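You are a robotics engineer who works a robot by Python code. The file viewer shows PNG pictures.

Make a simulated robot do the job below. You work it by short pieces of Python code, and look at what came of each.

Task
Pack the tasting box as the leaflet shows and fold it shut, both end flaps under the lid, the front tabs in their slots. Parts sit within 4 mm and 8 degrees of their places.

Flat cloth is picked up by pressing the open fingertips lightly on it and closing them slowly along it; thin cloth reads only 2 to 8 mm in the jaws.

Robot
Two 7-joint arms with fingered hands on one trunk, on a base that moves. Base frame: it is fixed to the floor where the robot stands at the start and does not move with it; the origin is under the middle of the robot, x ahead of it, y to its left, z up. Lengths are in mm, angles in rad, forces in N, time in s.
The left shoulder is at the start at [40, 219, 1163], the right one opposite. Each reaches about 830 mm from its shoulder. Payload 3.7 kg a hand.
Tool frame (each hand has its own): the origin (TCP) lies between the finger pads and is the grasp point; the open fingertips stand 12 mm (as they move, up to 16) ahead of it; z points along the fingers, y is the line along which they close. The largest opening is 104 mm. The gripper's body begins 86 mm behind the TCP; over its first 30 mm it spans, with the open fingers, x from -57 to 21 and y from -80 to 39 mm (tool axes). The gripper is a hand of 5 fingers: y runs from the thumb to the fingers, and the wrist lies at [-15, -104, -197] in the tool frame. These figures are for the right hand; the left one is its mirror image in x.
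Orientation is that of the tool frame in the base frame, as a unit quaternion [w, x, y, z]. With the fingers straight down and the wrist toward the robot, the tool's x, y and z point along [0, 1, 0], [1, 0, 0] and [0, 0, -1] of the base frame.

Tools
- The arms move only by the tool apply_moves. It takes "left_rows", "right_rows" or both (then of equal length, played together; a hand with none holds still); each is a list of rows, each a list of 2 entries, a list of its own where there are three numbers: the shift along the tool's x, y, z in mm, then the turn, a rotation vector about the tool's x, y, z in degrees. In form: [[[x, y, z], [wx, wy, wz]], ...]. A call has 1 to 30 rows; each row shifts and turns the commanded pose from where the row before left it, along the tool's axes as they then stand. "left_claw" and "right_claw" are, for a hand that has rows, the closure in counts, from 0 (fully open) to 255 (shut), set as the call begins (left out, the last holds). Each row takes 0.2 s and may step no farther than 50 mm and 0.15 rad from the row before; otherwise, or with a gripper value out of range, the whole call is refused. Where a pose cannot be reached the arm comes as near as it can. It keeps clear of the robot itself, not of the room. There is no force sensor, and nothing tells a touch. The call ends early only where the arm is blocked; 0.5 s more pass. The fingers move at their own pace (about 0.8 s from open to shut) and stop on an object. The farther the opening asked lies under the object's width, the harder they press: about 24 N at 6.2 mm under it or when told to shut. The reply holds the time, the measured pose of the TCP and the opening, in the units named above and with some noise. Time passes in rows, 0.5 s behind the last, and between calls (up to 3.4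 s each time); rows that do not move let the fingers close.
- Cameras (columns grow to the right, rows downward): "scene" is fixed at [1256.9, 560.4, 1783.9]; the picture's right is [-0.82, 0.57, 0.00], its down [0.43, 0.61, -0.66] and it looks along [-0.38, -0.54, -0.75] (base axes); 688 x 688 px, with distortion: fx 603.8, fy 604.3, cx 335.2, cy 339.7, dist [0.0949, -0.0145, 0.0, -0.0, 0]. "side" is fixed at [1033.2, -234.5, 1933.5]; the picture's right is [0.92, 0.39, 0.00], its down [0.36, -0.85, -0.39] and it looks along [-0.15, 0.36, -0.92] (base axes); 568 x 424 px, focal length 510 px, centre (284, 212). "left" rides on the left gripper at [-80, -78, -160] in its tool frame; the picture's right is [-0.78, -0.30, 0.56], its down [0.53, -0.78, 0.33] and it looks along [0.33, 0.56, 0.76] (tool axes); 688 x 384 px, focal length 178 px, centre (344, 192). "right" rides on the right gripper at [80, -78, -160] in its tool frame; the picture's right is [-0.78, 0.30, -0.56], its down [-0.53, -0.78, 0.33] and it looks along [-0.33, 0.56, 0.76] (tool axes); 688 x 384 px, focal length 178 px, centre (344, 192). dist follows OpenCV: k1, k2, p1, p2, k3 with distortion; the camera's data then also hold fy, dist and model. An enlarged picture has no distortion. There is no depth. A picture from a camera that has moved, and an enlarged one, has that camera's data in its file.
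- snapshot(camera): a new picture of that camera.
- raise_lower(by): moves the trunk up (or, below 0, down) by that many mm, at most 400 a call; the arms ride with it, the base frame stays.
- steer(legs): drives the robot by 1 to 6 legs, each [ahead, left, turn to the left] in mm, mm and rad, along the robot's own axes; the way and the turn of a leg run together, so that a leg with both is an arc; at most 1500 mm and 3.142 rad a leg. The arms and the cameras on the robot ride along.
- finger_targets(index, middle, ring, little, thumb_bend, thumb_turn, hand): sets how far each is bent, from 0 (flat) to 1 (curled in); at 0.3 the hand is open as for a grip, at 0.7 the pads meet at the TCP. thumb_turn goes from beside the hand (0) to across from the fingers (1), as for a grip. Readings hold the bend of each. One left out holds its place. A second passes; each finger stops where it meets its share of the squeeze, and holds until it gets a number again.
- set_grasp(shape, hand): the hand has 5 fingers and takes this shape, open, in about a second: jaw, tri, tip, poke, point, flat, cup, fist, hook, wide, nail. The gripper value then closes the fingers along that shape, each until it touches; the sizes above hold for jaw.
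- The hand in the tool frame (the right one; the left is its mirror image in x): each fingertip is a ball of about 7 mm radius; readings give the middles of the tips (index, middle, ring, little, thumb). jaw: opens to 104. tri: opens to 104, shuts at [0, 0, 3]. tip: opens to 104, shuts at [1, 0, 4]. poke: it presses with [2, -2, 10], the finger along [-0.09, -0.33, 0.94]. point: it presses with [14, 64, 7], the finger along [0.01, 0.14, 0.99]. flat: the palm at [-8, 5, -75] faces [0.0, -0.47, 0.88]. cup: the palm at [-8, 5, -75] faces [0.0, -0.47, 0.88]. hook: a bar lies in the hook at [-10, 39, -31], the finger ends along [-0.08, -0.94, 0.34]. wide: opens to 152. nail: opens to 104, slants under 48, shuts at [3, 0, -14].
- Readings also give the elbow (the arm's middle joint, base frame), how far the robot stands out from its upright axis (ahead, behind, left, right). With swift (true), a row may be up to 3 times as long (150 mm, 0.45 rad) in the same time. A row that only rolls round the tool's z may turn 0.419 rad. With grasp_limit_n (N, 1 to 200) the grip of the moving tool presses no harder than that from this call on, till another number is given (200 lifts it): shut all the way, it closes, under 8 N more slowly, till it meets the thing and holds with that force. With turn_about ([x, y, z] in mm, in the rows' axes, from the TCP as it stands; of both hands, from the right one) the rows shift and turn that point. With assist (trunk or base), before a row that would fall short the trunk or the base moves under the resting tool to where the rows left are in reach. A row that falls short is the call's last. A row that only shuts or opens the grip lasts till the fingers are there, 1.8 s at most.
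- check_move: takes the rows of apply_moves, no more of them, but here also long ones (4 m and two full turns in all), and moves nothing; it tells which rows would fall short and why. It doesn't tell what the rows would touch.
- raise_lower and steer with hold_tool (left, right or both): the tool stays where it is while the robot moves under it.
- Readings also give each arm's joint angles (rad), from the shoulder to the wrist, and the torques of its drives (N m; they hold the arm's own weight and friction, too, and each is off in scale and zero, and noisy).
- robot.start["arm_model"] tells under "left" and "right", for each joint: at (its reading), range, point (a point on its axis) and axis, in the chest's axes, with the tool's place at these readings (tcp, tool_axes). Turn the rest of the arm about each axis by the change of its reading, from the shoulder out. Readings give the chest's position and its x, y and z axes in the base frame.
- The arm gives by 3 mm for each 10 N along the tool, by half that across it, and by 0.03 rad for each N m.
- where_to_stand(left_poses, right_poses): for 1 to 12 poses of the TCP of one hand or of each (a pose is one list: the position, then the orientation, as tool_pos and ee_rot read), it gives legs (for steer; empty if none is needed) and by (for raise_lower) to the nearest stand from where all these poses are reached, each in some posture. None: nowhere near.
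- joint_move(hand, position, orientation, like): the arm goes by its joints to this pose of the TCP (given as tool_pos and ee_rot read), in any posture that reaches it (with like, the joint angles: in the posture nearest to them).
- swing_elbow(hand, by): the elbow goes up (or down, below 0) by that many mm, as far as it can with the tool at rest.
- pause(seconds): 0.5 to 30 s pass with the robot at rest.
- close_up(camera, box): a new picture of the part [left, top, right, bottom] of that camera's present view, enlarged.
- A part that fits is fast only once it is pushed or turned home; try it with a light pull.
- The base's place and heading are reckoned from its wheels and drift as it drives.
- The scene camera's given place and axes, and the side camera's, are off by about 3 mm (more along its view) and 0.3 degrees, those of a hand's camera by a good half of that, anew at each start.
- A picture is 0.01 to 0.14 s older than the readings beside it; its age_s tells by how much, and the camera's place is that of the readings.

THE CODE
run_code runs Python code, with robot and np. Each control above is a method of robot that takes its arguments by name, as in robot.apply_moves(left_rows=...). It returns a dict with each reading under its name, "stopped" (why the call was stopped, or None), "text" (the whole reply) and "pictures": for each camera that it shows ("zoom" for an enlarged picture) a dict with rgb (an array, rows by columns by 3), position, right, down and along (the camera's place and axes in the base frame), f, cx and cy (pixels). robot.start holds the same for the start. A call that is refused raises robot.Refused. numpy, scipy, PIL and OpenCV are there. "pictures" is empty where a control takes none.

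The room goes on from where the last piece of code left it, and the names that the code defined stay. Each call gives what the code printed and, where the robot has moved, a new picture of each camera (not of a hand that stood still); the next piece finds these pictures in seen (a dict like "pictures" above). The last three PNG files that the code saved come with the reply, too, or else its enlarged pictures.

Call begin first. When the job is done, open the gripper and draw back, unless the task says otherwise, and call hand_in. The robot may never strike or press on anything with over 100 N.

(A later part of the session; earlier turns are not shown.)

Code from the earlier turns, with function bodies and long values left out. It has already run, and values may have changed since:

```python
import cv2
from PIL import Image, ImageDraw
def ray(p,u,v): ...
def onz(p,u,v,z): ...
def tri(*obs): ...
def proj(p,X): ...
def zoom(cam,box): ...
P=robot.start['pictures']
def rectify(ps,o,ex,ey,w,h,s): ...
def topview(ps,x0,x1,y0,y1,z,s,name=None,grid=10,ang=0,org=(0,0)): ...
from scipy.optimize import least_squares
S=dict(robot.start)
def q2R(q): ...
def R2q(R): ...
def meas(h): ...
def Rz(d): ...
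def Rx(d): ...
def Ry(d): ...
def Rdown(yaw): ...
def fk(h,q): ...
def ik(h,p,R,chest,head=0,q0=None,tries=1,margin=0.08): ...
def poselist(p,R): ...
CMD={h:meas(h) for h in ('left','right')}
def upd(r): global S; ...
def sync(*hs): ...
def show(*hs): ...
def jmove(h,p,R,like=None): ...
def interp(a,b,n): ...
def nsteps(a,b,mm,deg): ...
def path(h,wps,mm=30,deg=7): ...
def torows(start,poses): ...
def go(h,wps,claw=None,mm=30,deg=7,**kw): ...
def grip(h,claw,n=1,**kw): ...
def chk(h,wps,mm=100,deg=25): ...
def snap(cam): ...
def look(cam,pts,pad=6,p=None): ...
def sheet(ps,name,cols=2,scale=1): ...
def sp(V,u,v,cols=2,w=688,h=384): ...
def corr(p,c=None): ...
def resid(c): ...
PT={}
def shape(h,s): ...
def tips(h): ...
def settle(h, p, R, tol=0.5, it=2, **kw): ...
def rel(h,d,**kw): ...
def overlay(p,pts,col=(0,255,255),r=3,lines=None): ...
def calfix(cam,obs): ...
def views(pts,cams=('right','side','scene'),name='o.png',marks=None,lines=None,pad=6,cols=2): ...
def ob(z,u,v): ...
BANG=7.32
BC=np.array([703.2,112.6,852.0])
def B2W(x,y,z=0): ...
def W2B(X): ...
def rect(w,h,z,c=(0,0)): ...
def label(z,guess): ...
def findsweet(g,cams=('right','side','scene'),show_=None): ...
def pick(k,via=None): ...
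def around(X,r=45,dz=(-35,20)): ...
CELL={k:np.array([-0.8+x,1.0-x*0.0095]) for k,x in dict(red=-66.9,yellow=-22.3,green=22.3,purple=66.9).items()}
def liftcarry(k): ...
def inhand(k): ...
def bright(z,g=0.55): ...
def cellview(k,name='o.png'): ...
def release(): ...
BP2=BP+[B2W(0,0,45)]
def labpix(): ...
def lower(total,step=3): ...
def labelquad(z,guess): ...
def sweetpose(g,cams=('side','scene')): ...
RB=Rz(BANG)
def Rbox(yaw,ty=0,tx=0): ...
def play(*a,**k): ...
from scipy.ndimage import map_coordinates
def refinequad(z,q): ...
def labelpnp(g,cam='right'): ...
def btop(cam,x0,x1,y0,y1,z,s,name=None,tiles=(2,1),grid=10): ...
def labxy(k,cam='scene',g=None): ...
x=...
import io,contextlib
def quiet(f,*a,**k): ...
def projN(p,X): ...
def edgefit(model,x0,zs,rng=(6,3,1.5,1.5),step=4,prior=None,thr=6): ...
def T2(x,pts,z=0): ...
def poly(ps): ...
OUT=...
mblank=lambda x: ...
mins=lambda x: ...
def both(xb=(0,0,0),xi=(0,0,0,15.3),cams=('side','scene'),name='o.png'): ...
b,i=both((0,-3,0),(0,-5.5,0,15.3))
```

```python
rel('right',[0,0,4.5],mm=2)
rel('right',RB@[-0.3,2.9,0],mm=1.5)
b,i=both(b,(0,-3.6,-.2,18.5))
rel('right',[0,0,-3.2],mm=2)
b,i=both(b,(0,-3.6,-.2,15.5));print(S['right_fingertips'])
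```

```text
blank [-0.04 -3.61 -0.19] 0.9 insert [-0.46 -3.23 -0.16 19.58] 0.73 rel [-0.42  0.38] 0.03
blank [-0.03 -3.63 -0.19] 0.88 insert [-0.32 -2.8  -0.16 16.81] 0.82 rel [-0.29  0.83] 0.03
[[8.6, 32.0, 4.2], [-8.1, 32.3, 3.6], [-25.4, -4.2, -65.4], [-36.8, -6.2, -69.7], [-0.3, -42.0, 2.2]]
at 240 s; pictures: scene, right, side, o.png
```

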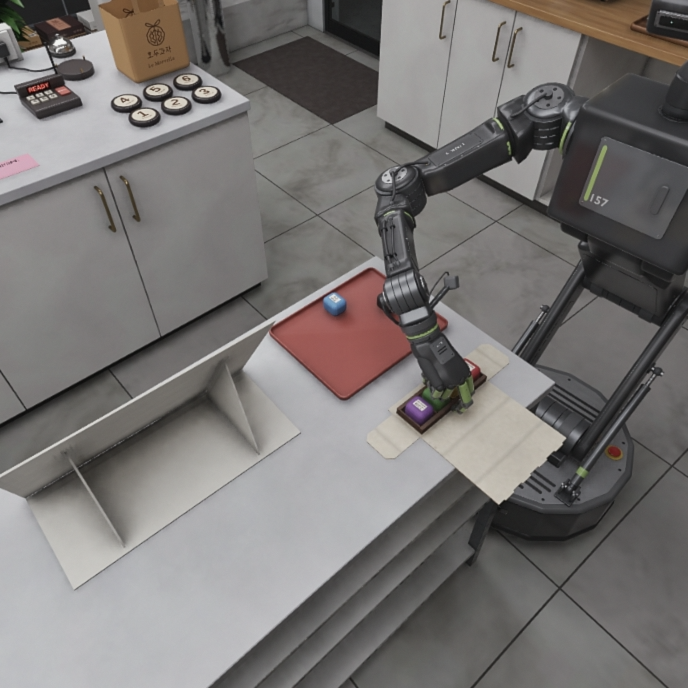

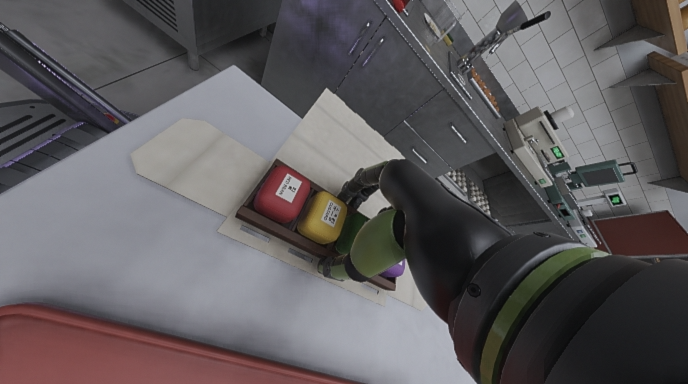

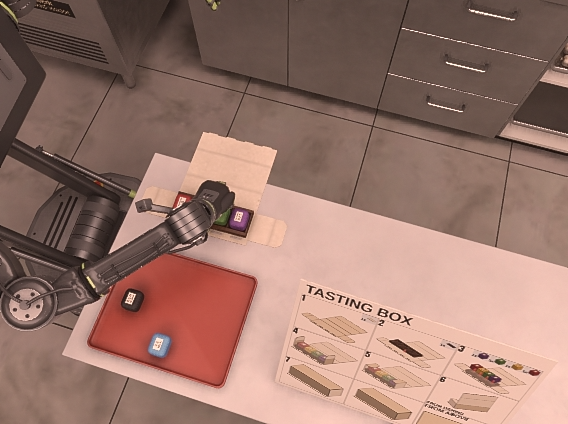

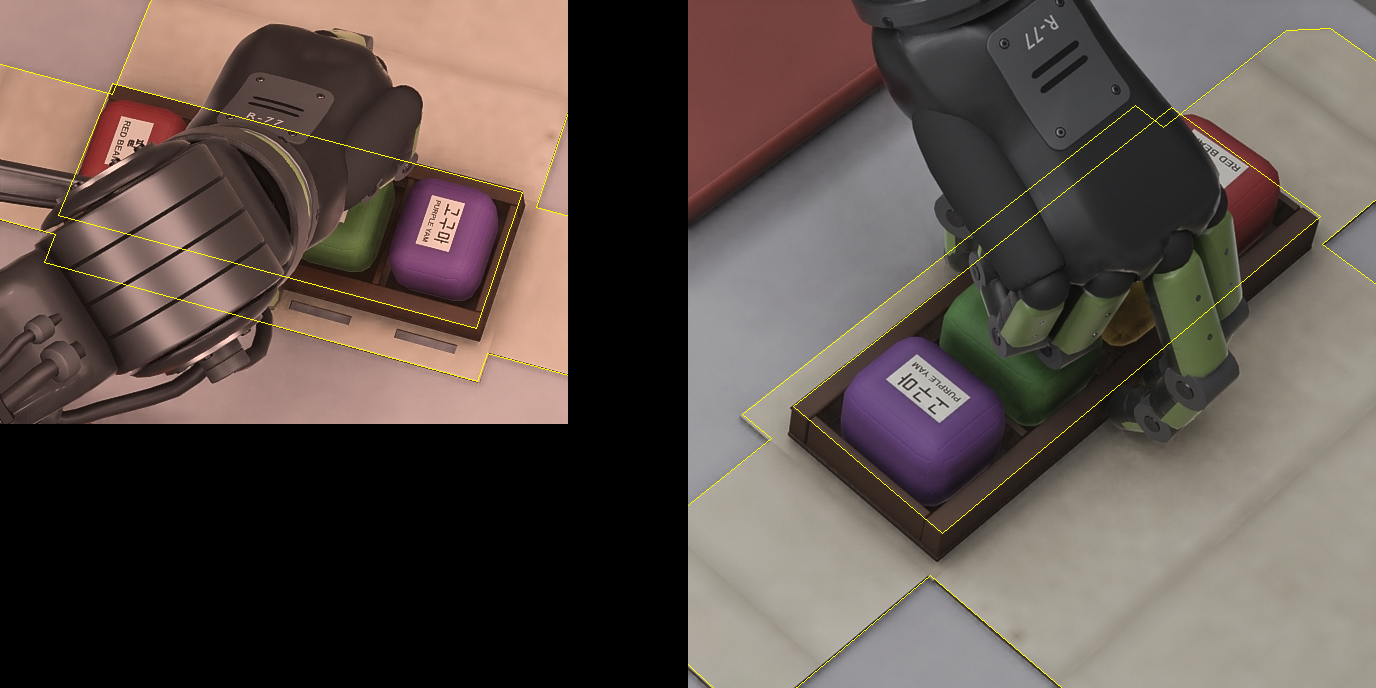

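```python
rel('right',[0,0,-0.6])
grip('right',50,3)
rel('right',[0,0,40],mm=10);go('right',[([640,-130,1000],Rdown(40))])
b,i=both(b,(0,-3.4,-.2,15.8))
def rebase(b):
    global BC,BANG,RB
    BC=B2W(b[0],b[1]);BANG=BANG+b[2];RB=Rz(BANG);print('box frame',BC,BANG)
rebase(b)
for k,x in dict(red=-66.9,yellow=-22.3,green=22.3,purple=66.9).items(): CELL[k]=np.array([x,0.])
for k in CELL: sweetpose(B2W(*CELL[k],37))
btop('side',-120,120,-60,60,0,6,'a.png',(2,1))
```

```text
blank [-0.01 -3.61 -0.18] 0.94 insert [ 0.02 -3.25  0.12 16.17] 0.89 rel [0.03 0.36] 0.31
box frame [703.65 109.02 852.  ] 7.136238035718909
centre [-67.61  -0.21  36.45] size 13.7 21.8 tilt x -0.4 tilt y 0.0 yaw 2.4
centre [-23.46   0.04  36.75] size 13.6 21.7 tilt x -0.3 tilt y 0.3 yaw -0.2
centre [21.75  1.52 36.77] size 13.8 21.7 tilt x -0.4 tilt y -0.1 yaw 2.2
centre [66.95  1.33 36.8 ] size 13.8 21.9 tilt x 0.2 tilt y 0.2 yaw 0.8
at 246 s; pictures: scene, right, side, o.png, a.png
```

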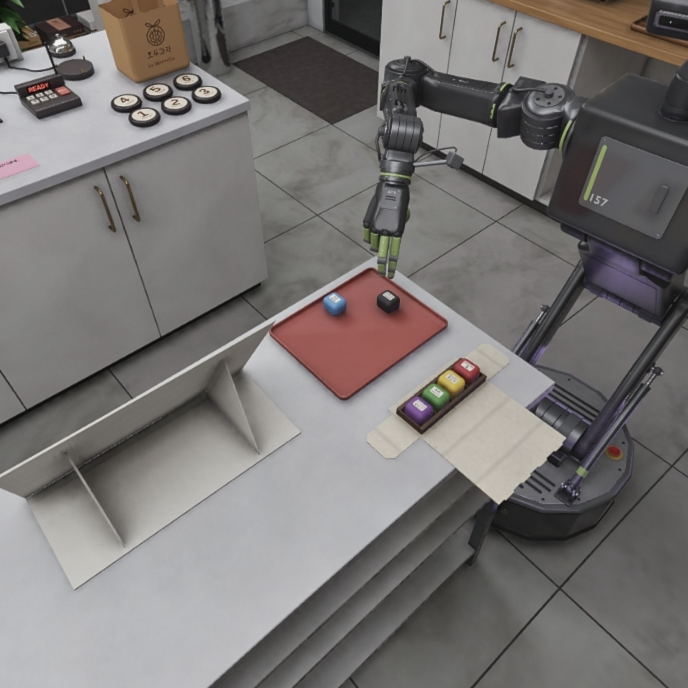

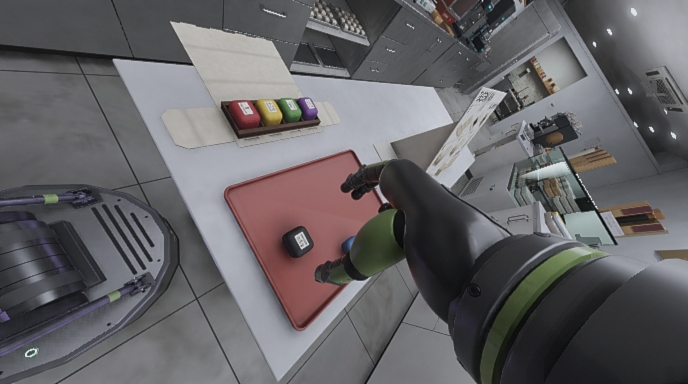

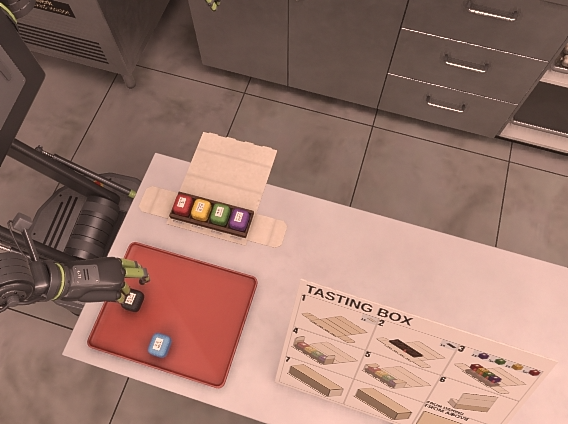

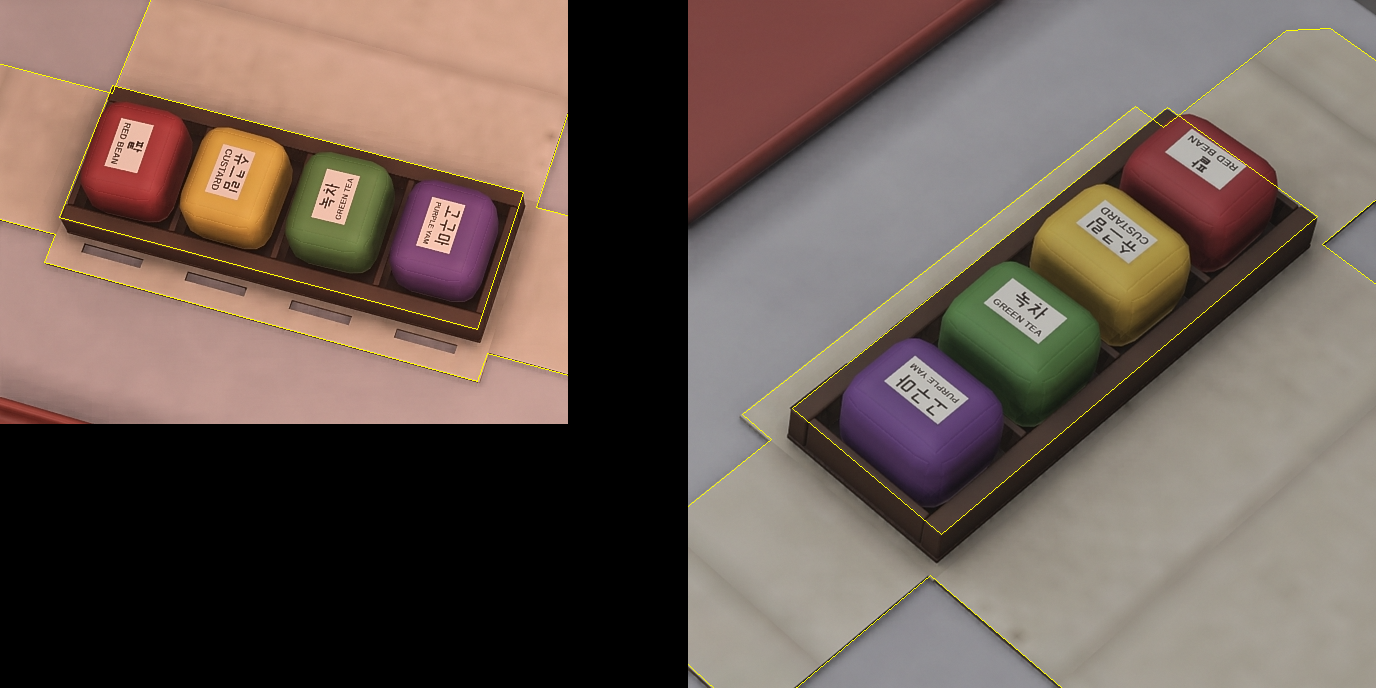

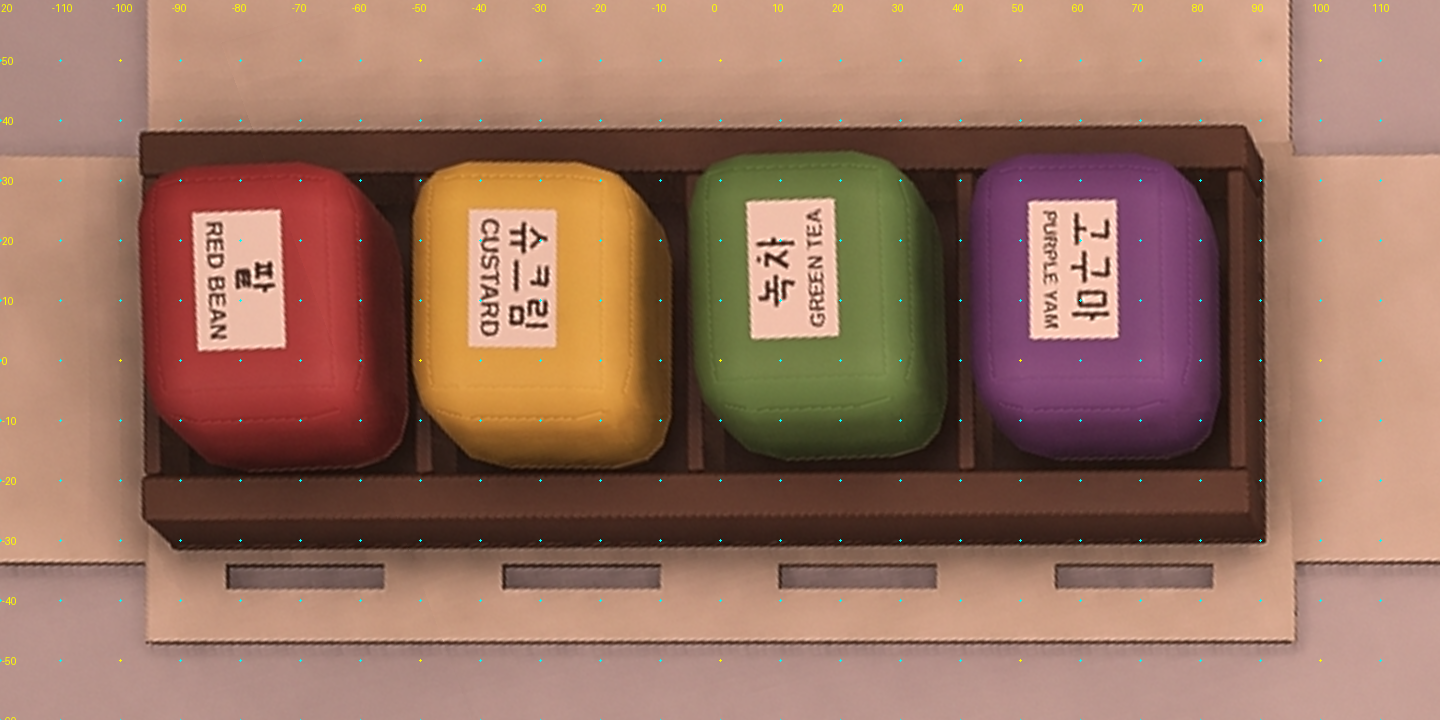

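```python
Pn=np.array([680,20,1030.]);tx=np.array(P['scene']['position'])-Pn;tx/=np.linalg.norm(tx)
tz=np.array([0,0.85,-0.5]);tz-=tx*(tz@tx);tz/=np.linalg.norm(tz);Rn=np.array([tx,np.cross(tz,tx),tz]).T
shape('right','nail')
go('right',[(Pn,Rn)],claw=150);show('right')
def toolview(cam,h,y0,y1,z0,z1,s,name=None):
    p,R=meas(h);z=corr(look(cam,[p+R@[0,a,b] for a in(y0,y1) for b in(z0,z1)],2))
    im=rectify([z],p+R@[0,y0,z0],R[:,1],R[:,2],y1-y0,z1-z0,s);im=(255*(im/255.)**.6).astype(np.uint8);I=Image.fromarray(im);D=ImageDraw.Draw(I)
    for a in range(y0,y1,10):
        D.text(((a-y0)*s,2),str(a),fill=(255,255,0))
        for b in range(z0,z1,10): D.ellipse([(a-y0)*s-1,(b-z0)*s-1,(a-y0)*s+1,(b-z0)*s+1],fill=(0,255,255))
    for b in range(z0,z1,10): D.text((2,(b-z0)*s),str(b),fill=(255,255,0))
    for t in (S[h+'_fingertips'][0],S[h+'_fingertips'][4]):
        u,v=(t[1]-y0)*s,(t[2]-z0)*s;D.ellipse([u-7*s,v-7*s,u+7*s,v+7*s],outline=(255,0,0))
    if name: I.save(name)
    return I
toolview('scene','right',-70,70,-90,20,9,'a.png');print(S['right_fingertips'])
```

```text
right [ 681.1   17.3 1028.4] err [ 1.1 -2.7 -1.6] [0.4 0.1 0.1] w 42.8 q [1.183, 1.096, -1.073, 2.143, 1.225, -1.072, 2.014] el [460.3, -380.9, 1116.5]
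[[1.4, 28.5, -13.3], [-9.2, -4.9, -46.8], [-25.2, -6.5, -56.1], [-35.9, -7.6, -62.3], [0.7, -29.6, -13.6]]
at 250 s; pictures: scene, right, side, a.png
```

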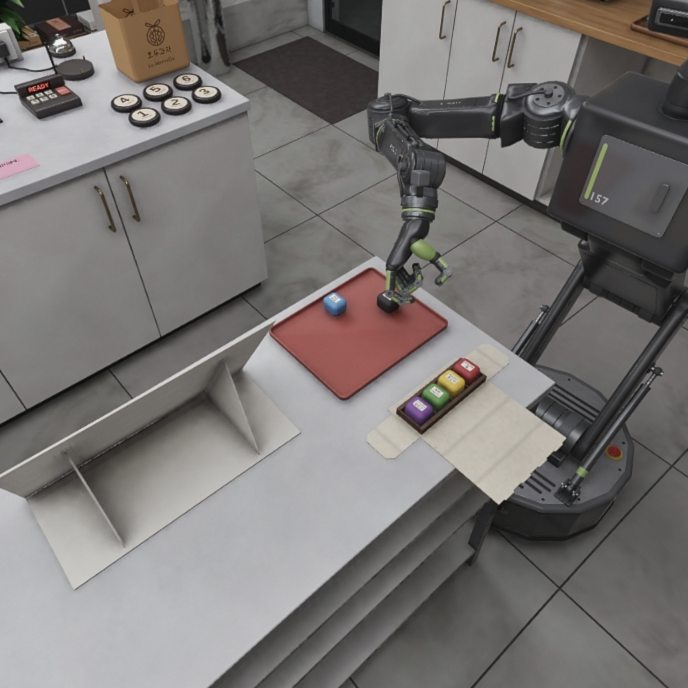

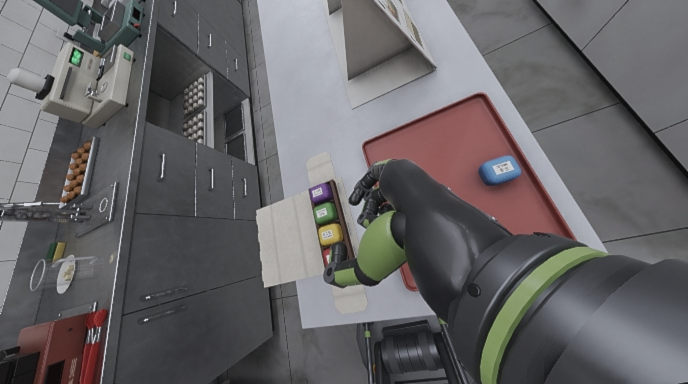

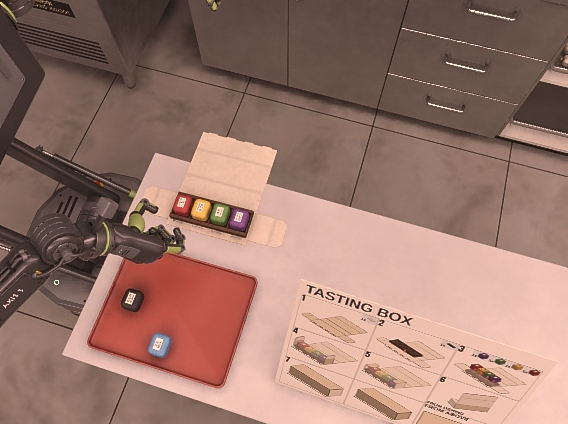

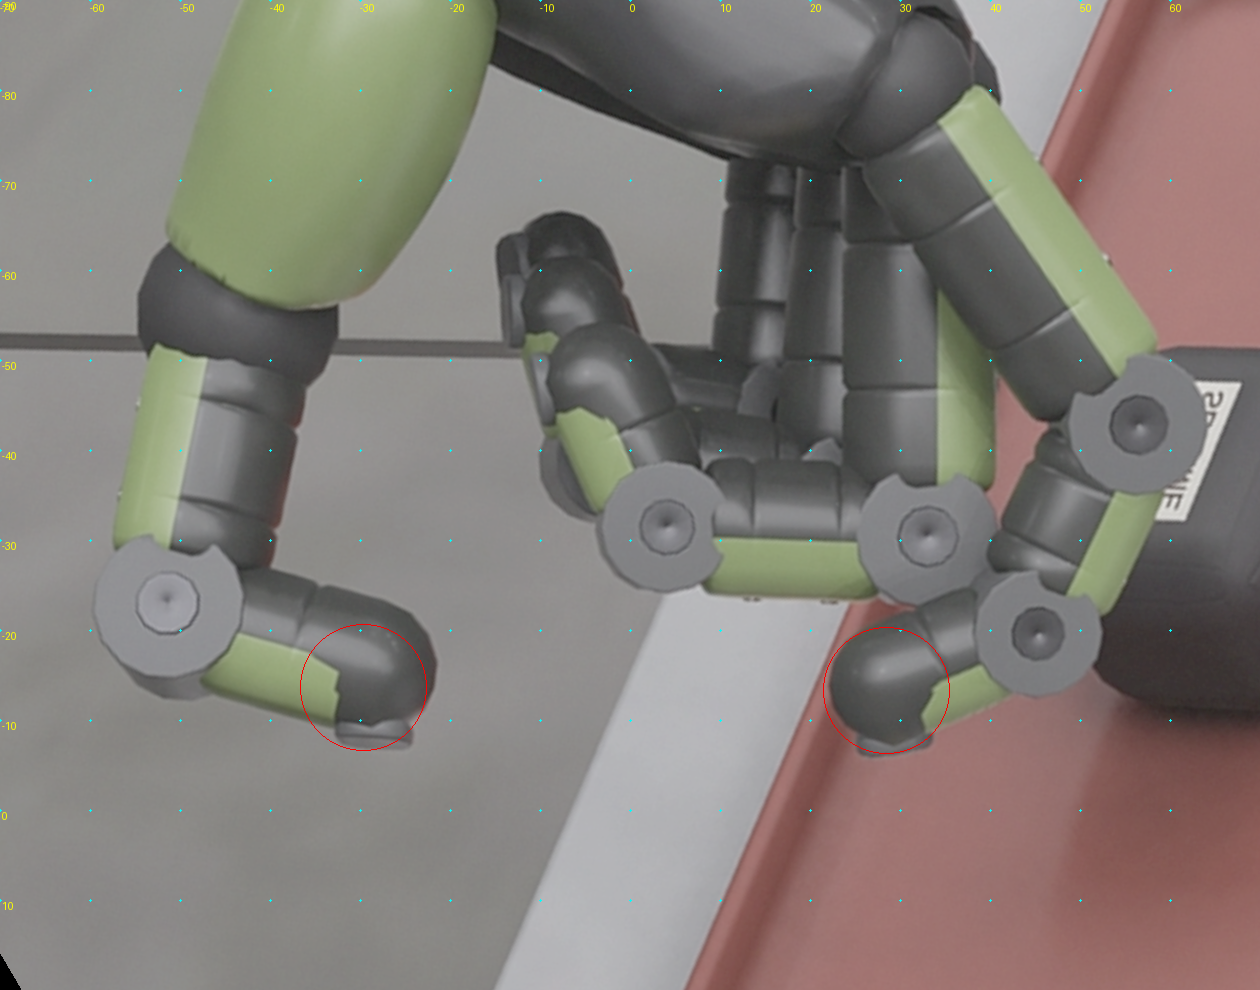

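```python
r=upd(robot.finger_targets(thumb_bend=0.0,thumb_turn=0.6,hand='right'));print(S['right_fingertips'],S['right_bend'])
a=toolview('scene','right',-100,80,-110,20,4)
r=upd(robot.finger_targets(thumb_bend=0.0,thumb_turn=0.2,hand='right'));print(S['right_fingertips'],S['right_bend'])
b_=toolview('scene','right',-100,80,-110,20,4)
sheet([a,b_],'a.png')
```

```text
[[1.4, 28.5, -13.3], [-9.2, -4.9, -46.8], [-25.2, -6.5, -56.1], [-35.9, -7.6, -62.3], [10.9, -65.1, -3.8]] [0.62, 0.93, 0.95, 0.96, 0.08, 1.0]
[[1.4, 28.5, -13.3], [-9.2, -4.9, -46.8], [-25.2, -6.5, -56.1], [-35.9, -7.6, -62.3], [20.1, -74.5, -6.0]] [0.62, 0.93, 0.95, 0.96, 0.12, 0.84]
at 253 s; pictures: scene, right, side, a.png
```

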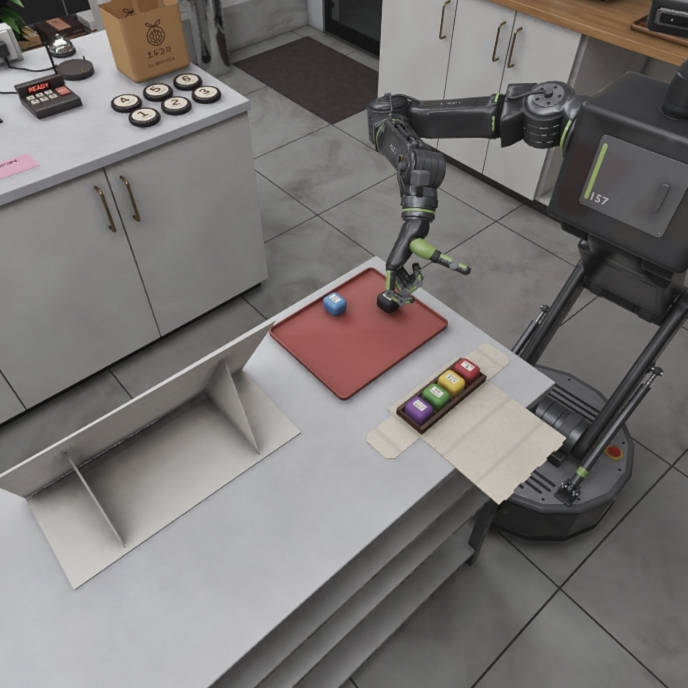

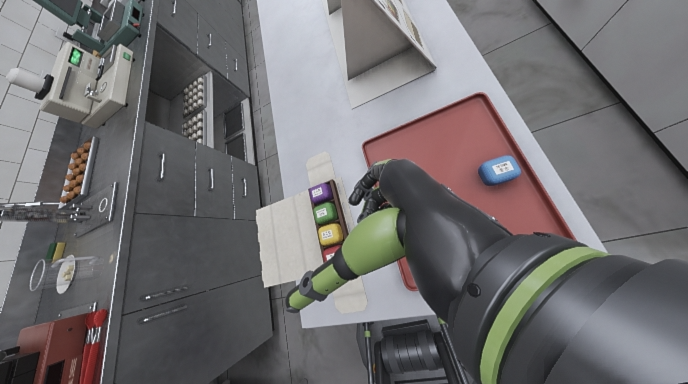

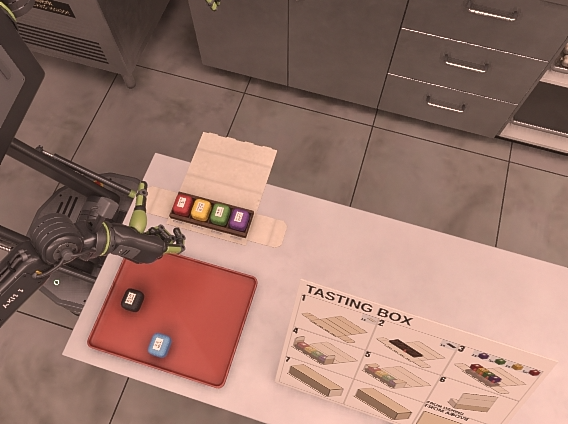

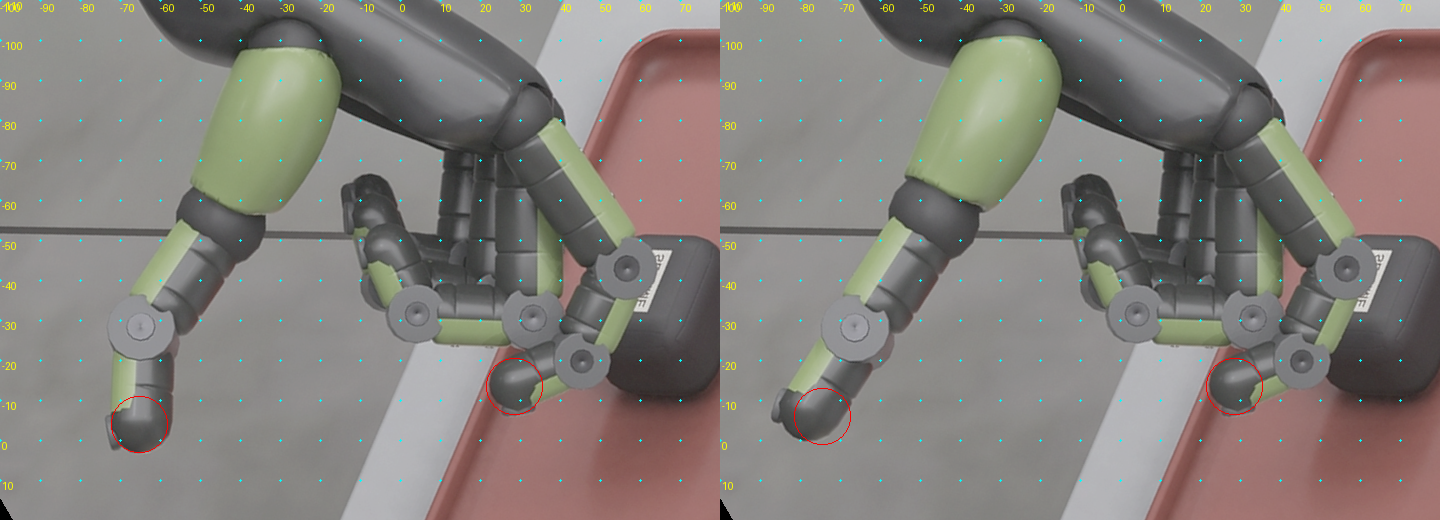

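```python
upd(robot.pause(seconds=1.5));print(S['right_fingertips'][4],S['right_bend'])
ims=[]
for tb,tt in [(0.0,0.0),(0.0,0.0),(0.5,0.0),(1.0,0.0),(1.0,0.5)]:
    r=upd(robot.finger_targets(thumb_bend=tb,thumb_turn=tt,hand='right'));upd(robot.pause(seconds=1));print(tb,tt,S['right_fingertips'][0],S['right_fingertips'][4],S['right_bend'])
    ims.append(toolview('scene','right',-100,80,-110,20,3))
sheet(ims,'a.png',cols=3)
```

```text
[41.9, -76.1, -13.1] [0.62, 0.93, 0.95, 0.96, 0.08, 0.7]
0.0 0.0 [1.4, 28.5, -13.3] [72.3, -70.0, -29.3] [0.62, 0.93, 0.95, 0.96, 0.09, 0.47]
0.0 0.0 [1.4, 28.5, -13.3] [99.7, -58.8, -64.7] [0.62, 0.93, 0.95, 0.96, 0.0, 0.23]
0.5 0.0 [1.4, 28.5, -13.3] [100.8, -8.0, -66.6] [0.62, 0.93, 0.95, 0.97, 0.48, 0.06]
1.0 0.0 [1.4, 28.5, -13.3] [40.9, 43.1, -53.8] [0.62, 0.93, 0.95, 0.97, 1.0, 0.09]
1.0 0.5 [1.4, 28.5, -13.3] [36.9, 41.1, -47.2] [0.62, 0.93, 0.95, 0.97, 1.0, 0.16]
at 266 s; pictures: scene, right, side, a.png
```

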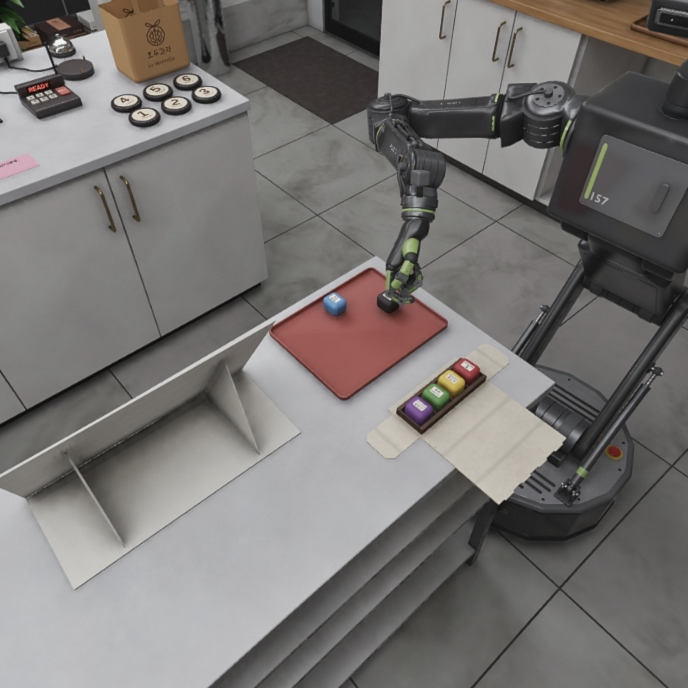

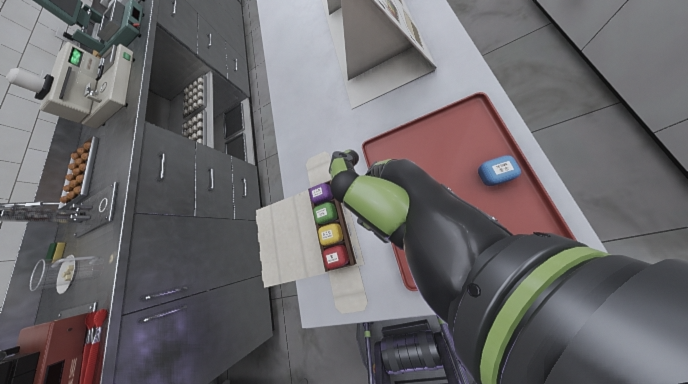

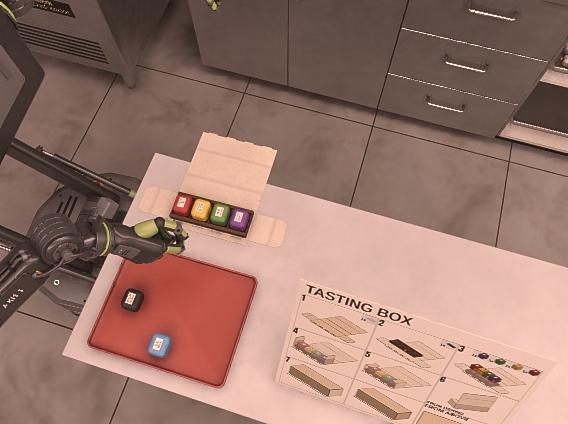

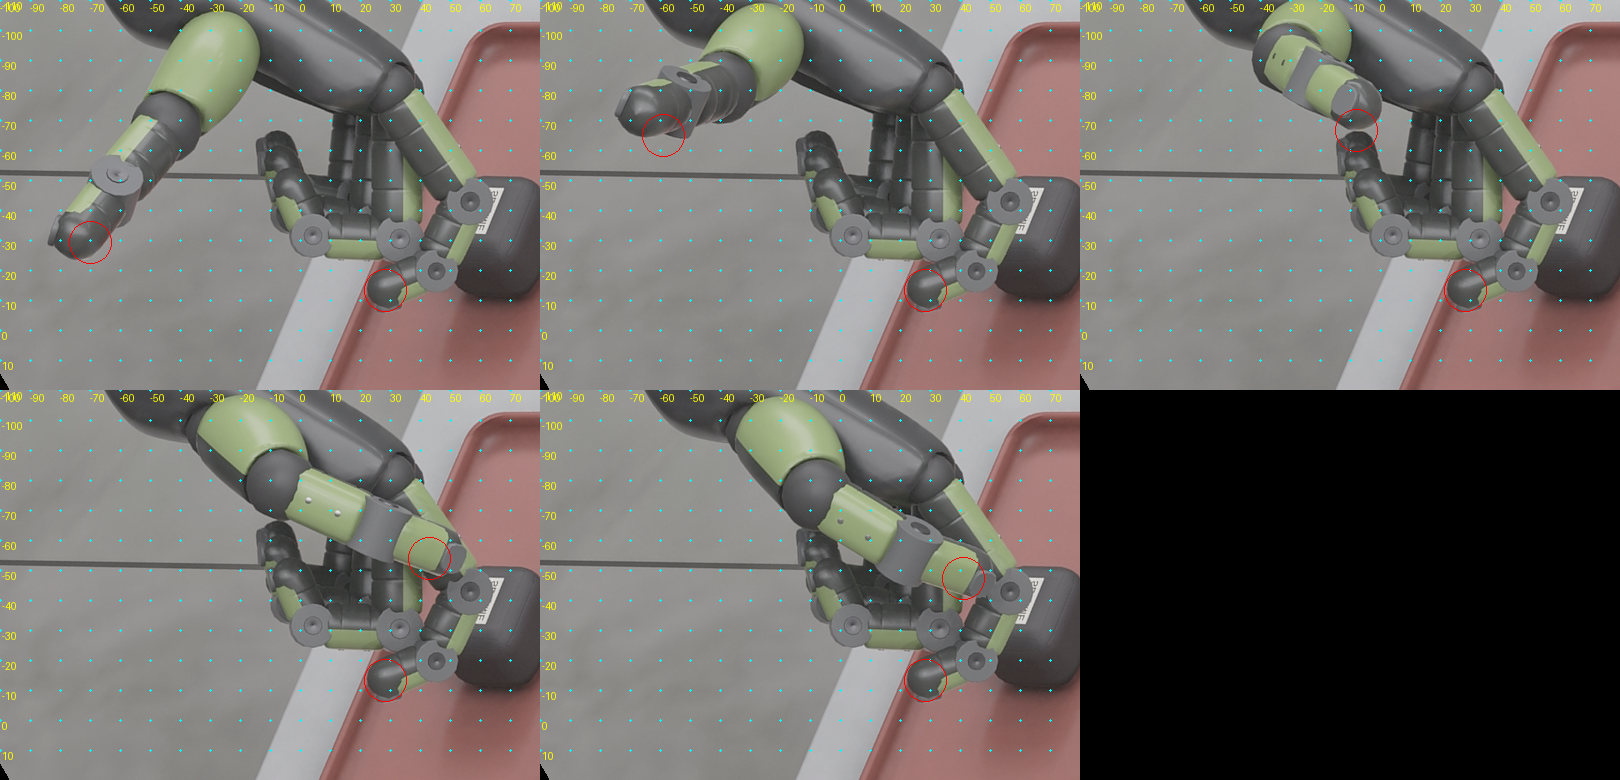

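```python
upd(robot.finger_targets(thumb_bend=0.1,thumb_turn=0.0,hand='right'));upd(robot.pause(seconds=3));print(S['right_fingertips'],S['right_bend'])
NAIL=np.array([1.4,25.2,-5.7])
def at(off,x,y,z,R): return (B2W(x,y,z)-R@np.array(off,float),R)
Rf=Rbox(0)
go('right',[at(NAIL,180,0,110,Rf),at(NAIL,180,0,30,Rf)+(20,),at(NAIL,180,0,4,Rf)+(8,)]);show('right')
def nailpos(h='right',off=None):
    p,R=meas(h);return W2B(p+R@(NAIL if off is None else np.array(off,float)))
print(nailpos(),S['right_joint torques'])
V=views(around(B2W(172,0,5),30,(-8,20)),cams=('right','side','scene'),marks=[B2W(*nailpos())])
```

```text
[[1.4, 28.5, -13.3], [-9.2, -4.9, -46.8], [-25.2, -6.5, -56.1], [-35.9, -7.6, -62.3], [107.8, -41.4, -87.3]] [0.62, 0.93, 0.95, 0.96, 0.11, 0.02]
right [858.4 125.6 850.1] err [ 1.  -1.3 -0.2] [ 0.1  0.4 -0.2] w 133.0 q [1.351, 0.211, -1.55, 0.993, 0.86, -1.042, 1.033] el [574.0, -131.4, 1093.5]
[180.85  -1.49   3.63] [20.16, -1.11, 6.3, 0.38, -0.44, 0.22, -0.04]
at 275 s; pictures: scene, right, side, o.png
```

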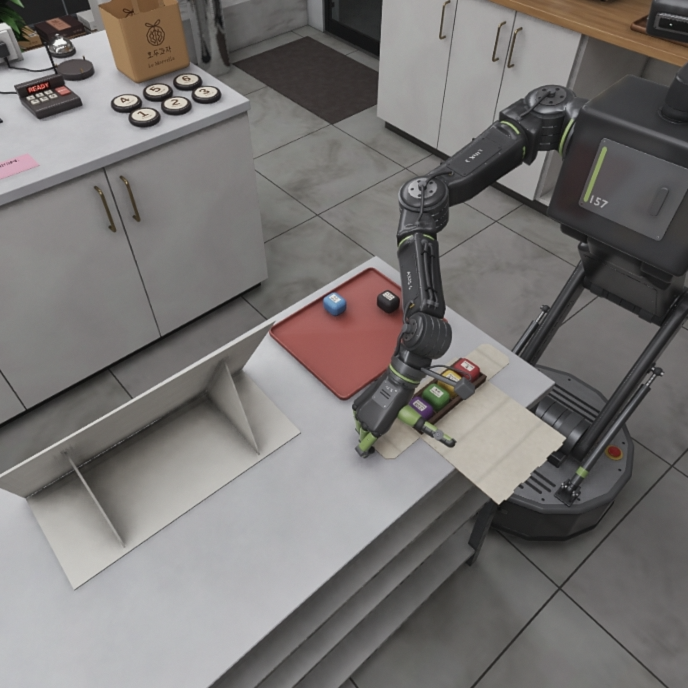

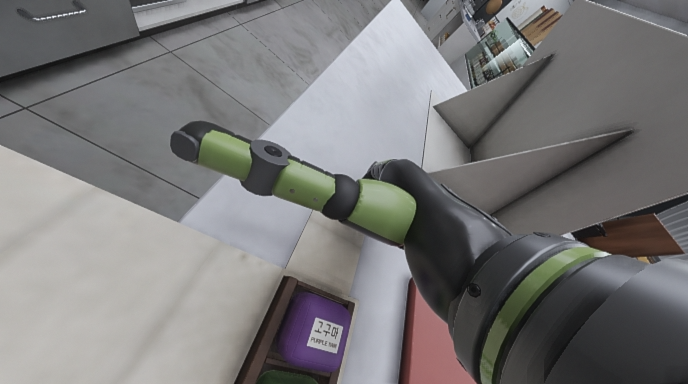

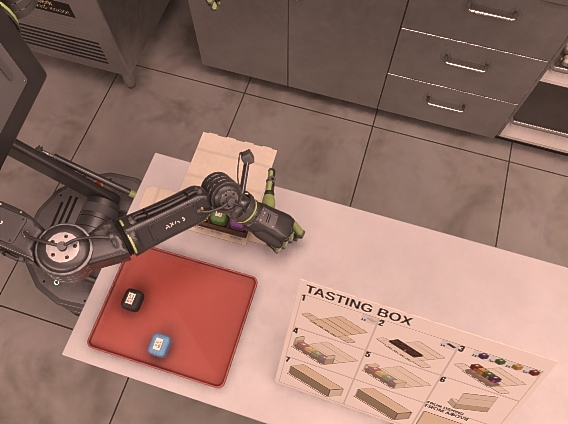

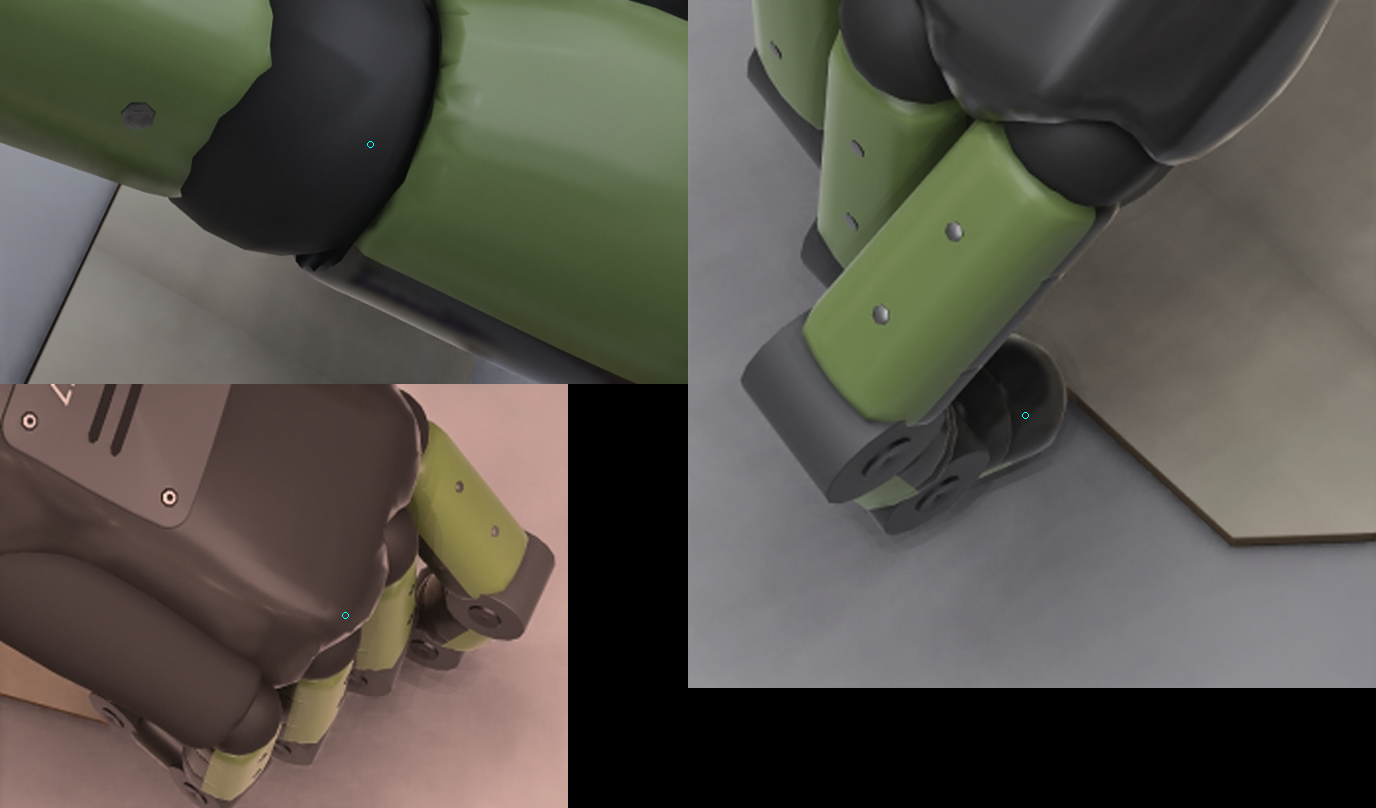

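```python
upd(robot.finger_targets(thumb_bend=0.0,thumb_turn=0.45,hand='right'));upd(robot.pause(seconds=4));print(S['right_fingertips'],S['right_bend'])
ims=[];box=None
def zfix(cam,box): 
    z=robot.close_up(camera=cam,box=box)['pictures']['zoom'];z['cam']=cam;return z
u=proj(corr(snap('scene')|{'cam':'scene'}),B2W(180,0,5));sb=[int(u[0]-18),int(u[1]-18),int(u[0]+18),int(u[1]+18)]
for k in range(6):
    if k: rel('right',[0,0,-1.5])
    print(k,W2B(CMD['right'][0]+CMD['right'][1]@NAIL)[2].round(1),nailpos(),S['right_fingertips'][0],S['right_joint torques'])
    ims.append(Image.fromarray(bright(zfix('scene',sb))['rgb']).resize((460,460)))
sheet(ims,'a.png',cols=3)
```

```text
[[1.4, 28.5, -13.3], [-9.2, -4.9, -46.8], [-25.2, -6.5, -56.1], [-36.9, -7.7, -61.8], [78.3, -70.4, -35.4]] [0.62, 0.93, 0.95, 0.96, 0.04, 0.42]
0 4.0 [180.78  -1.25   3.73] [1.4, 28.5, -13.3] [19.96, -0.86, 6.27, 0.12, -0.53, 0.21, -0.02]
1 2.5 [180.11  -1.71   1.07] [1.4, 28.5, -13.3] [19.6, -0.85, 5.94, 0.19, -0.56, 0.17, 0.02]
2 1.0 [181.12  -0.85  -1.07] [1.4, 28.5, -13.3] [19.53, -1.49, 5.94, 0.18, -0.55, 0.23, -0.03]
3 -0.5 [179.87  -1.2   -2.27] [1.4, 28.5, -13.3] [19.78, -0.79, 6.1, 0.25, -0.61, 0.23, 0.05]
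4 -2.0 [181.47  -3.01  -3.14] [0.8, 28.8, -14.2] [18.37, -1.91, 5.72, -0.04, -0.37, 0.15, 0.0]
5 -3.5 [182.25  -0.7   -3.4 ] [1.1, 27.6, -14.1] [16.98, -2.25, 5.07, 0.19, -0.21, 0.22, -0.01]
at 283 s; pictures: scene, right, side, a.png
```

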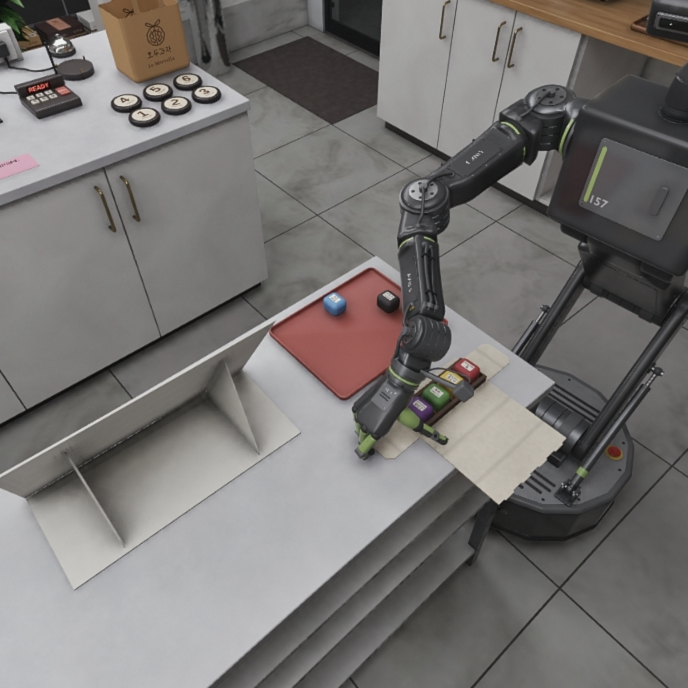

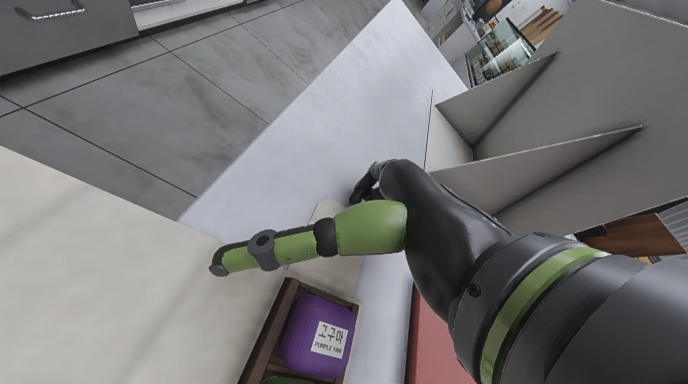

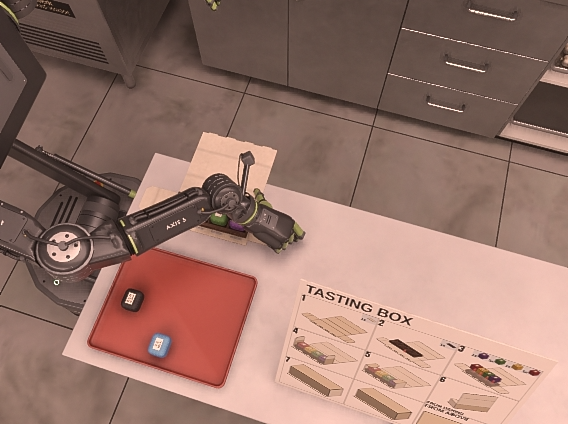

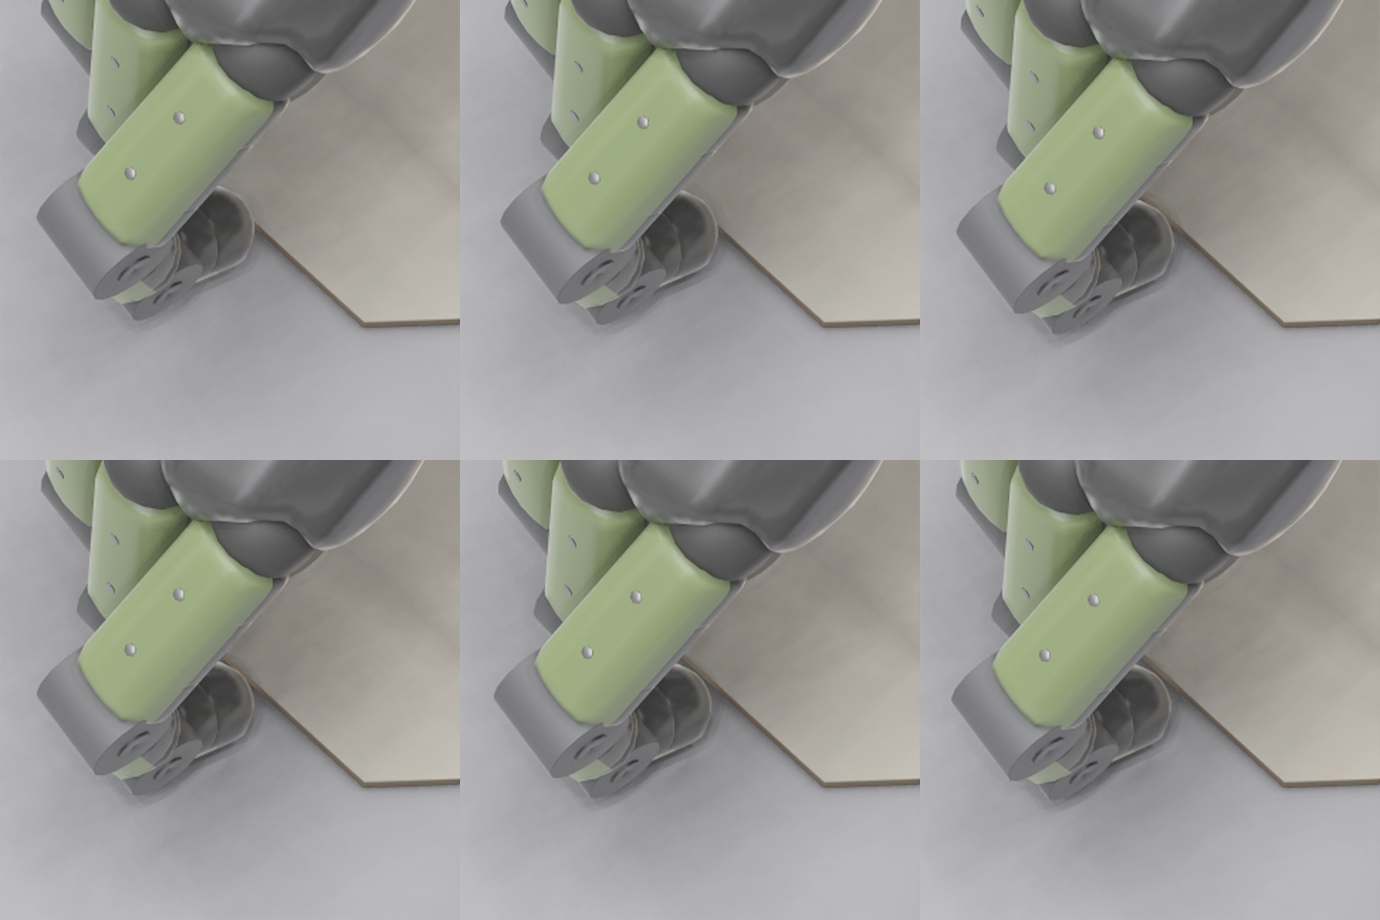

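```python
rel('right',[0,0,1.3])
ims=[];im2=[]
for k,d in enumerate([5,2,2,2,2,2]):
    rel('right',RB@[-d,0,0],mm=2.5)
    print(k,W2B(CMD['right'][0]+CMD['right'][1]@NAIL),nailpos(),S['right_fingertips'][0],S['right_joint torques'])
    ims.append(Image.fromarray(bright(zfix('scene',sb))['rgb']).resize((460,460)))
    im2.append(Image.fromarray(bright(zfix('right',[325,180,385,214]))['rgb']))
sheet(ims,'a.png',cols=3);sheet(im2,'b.png',cols=2)
```

```text
0 [175.   -0.   -2.2] [177.93   0.15  -3.1 ] [1.0, 27.8, -13.7] [17.29, -1.19, 5.27, 0.1, -0.15, -0.17, -0.05]
1 [173.   -0.   -2.2] [174.36  -0.88  -3.1 ] [1.0, 27.8, -13.7] [17.33, -0.83, 5.31, 0.14, -0.21, -0.17, -0.07]
2 [171.   -0.   -2.2] [173.7   -0.63  -2.7 ] [1.0, 27.8, -13.7] [17.39, -1.09, 5.38, 0.19, -0.18, -0.25, -0.04]
3 [169.   -0.   -2.2] [170.43  -0.89  -2.7 ] [0.6, 29.4, -14.5] [17.25, -0.68, 5.21, 0.12, -0.16, -0.26, -0.08]
4 [167.   -0.   -2.2] [168.91  -1.    -3.4 ] [0.6, 29.4, -14.5] [17.0, -0.59, 5.29, 0.26, -0.19, -0.26, -0.04]
5 [165.   -0.   -2.2] [167.49  -1.83  -1.3 ] [0.6, 29.4, -14.5] [16.69, -1.13, 5.52, 0.48, -0.19, -0.2, -0.02]
at 287 s; pictures: scene, right, side, a.png, b.png
```

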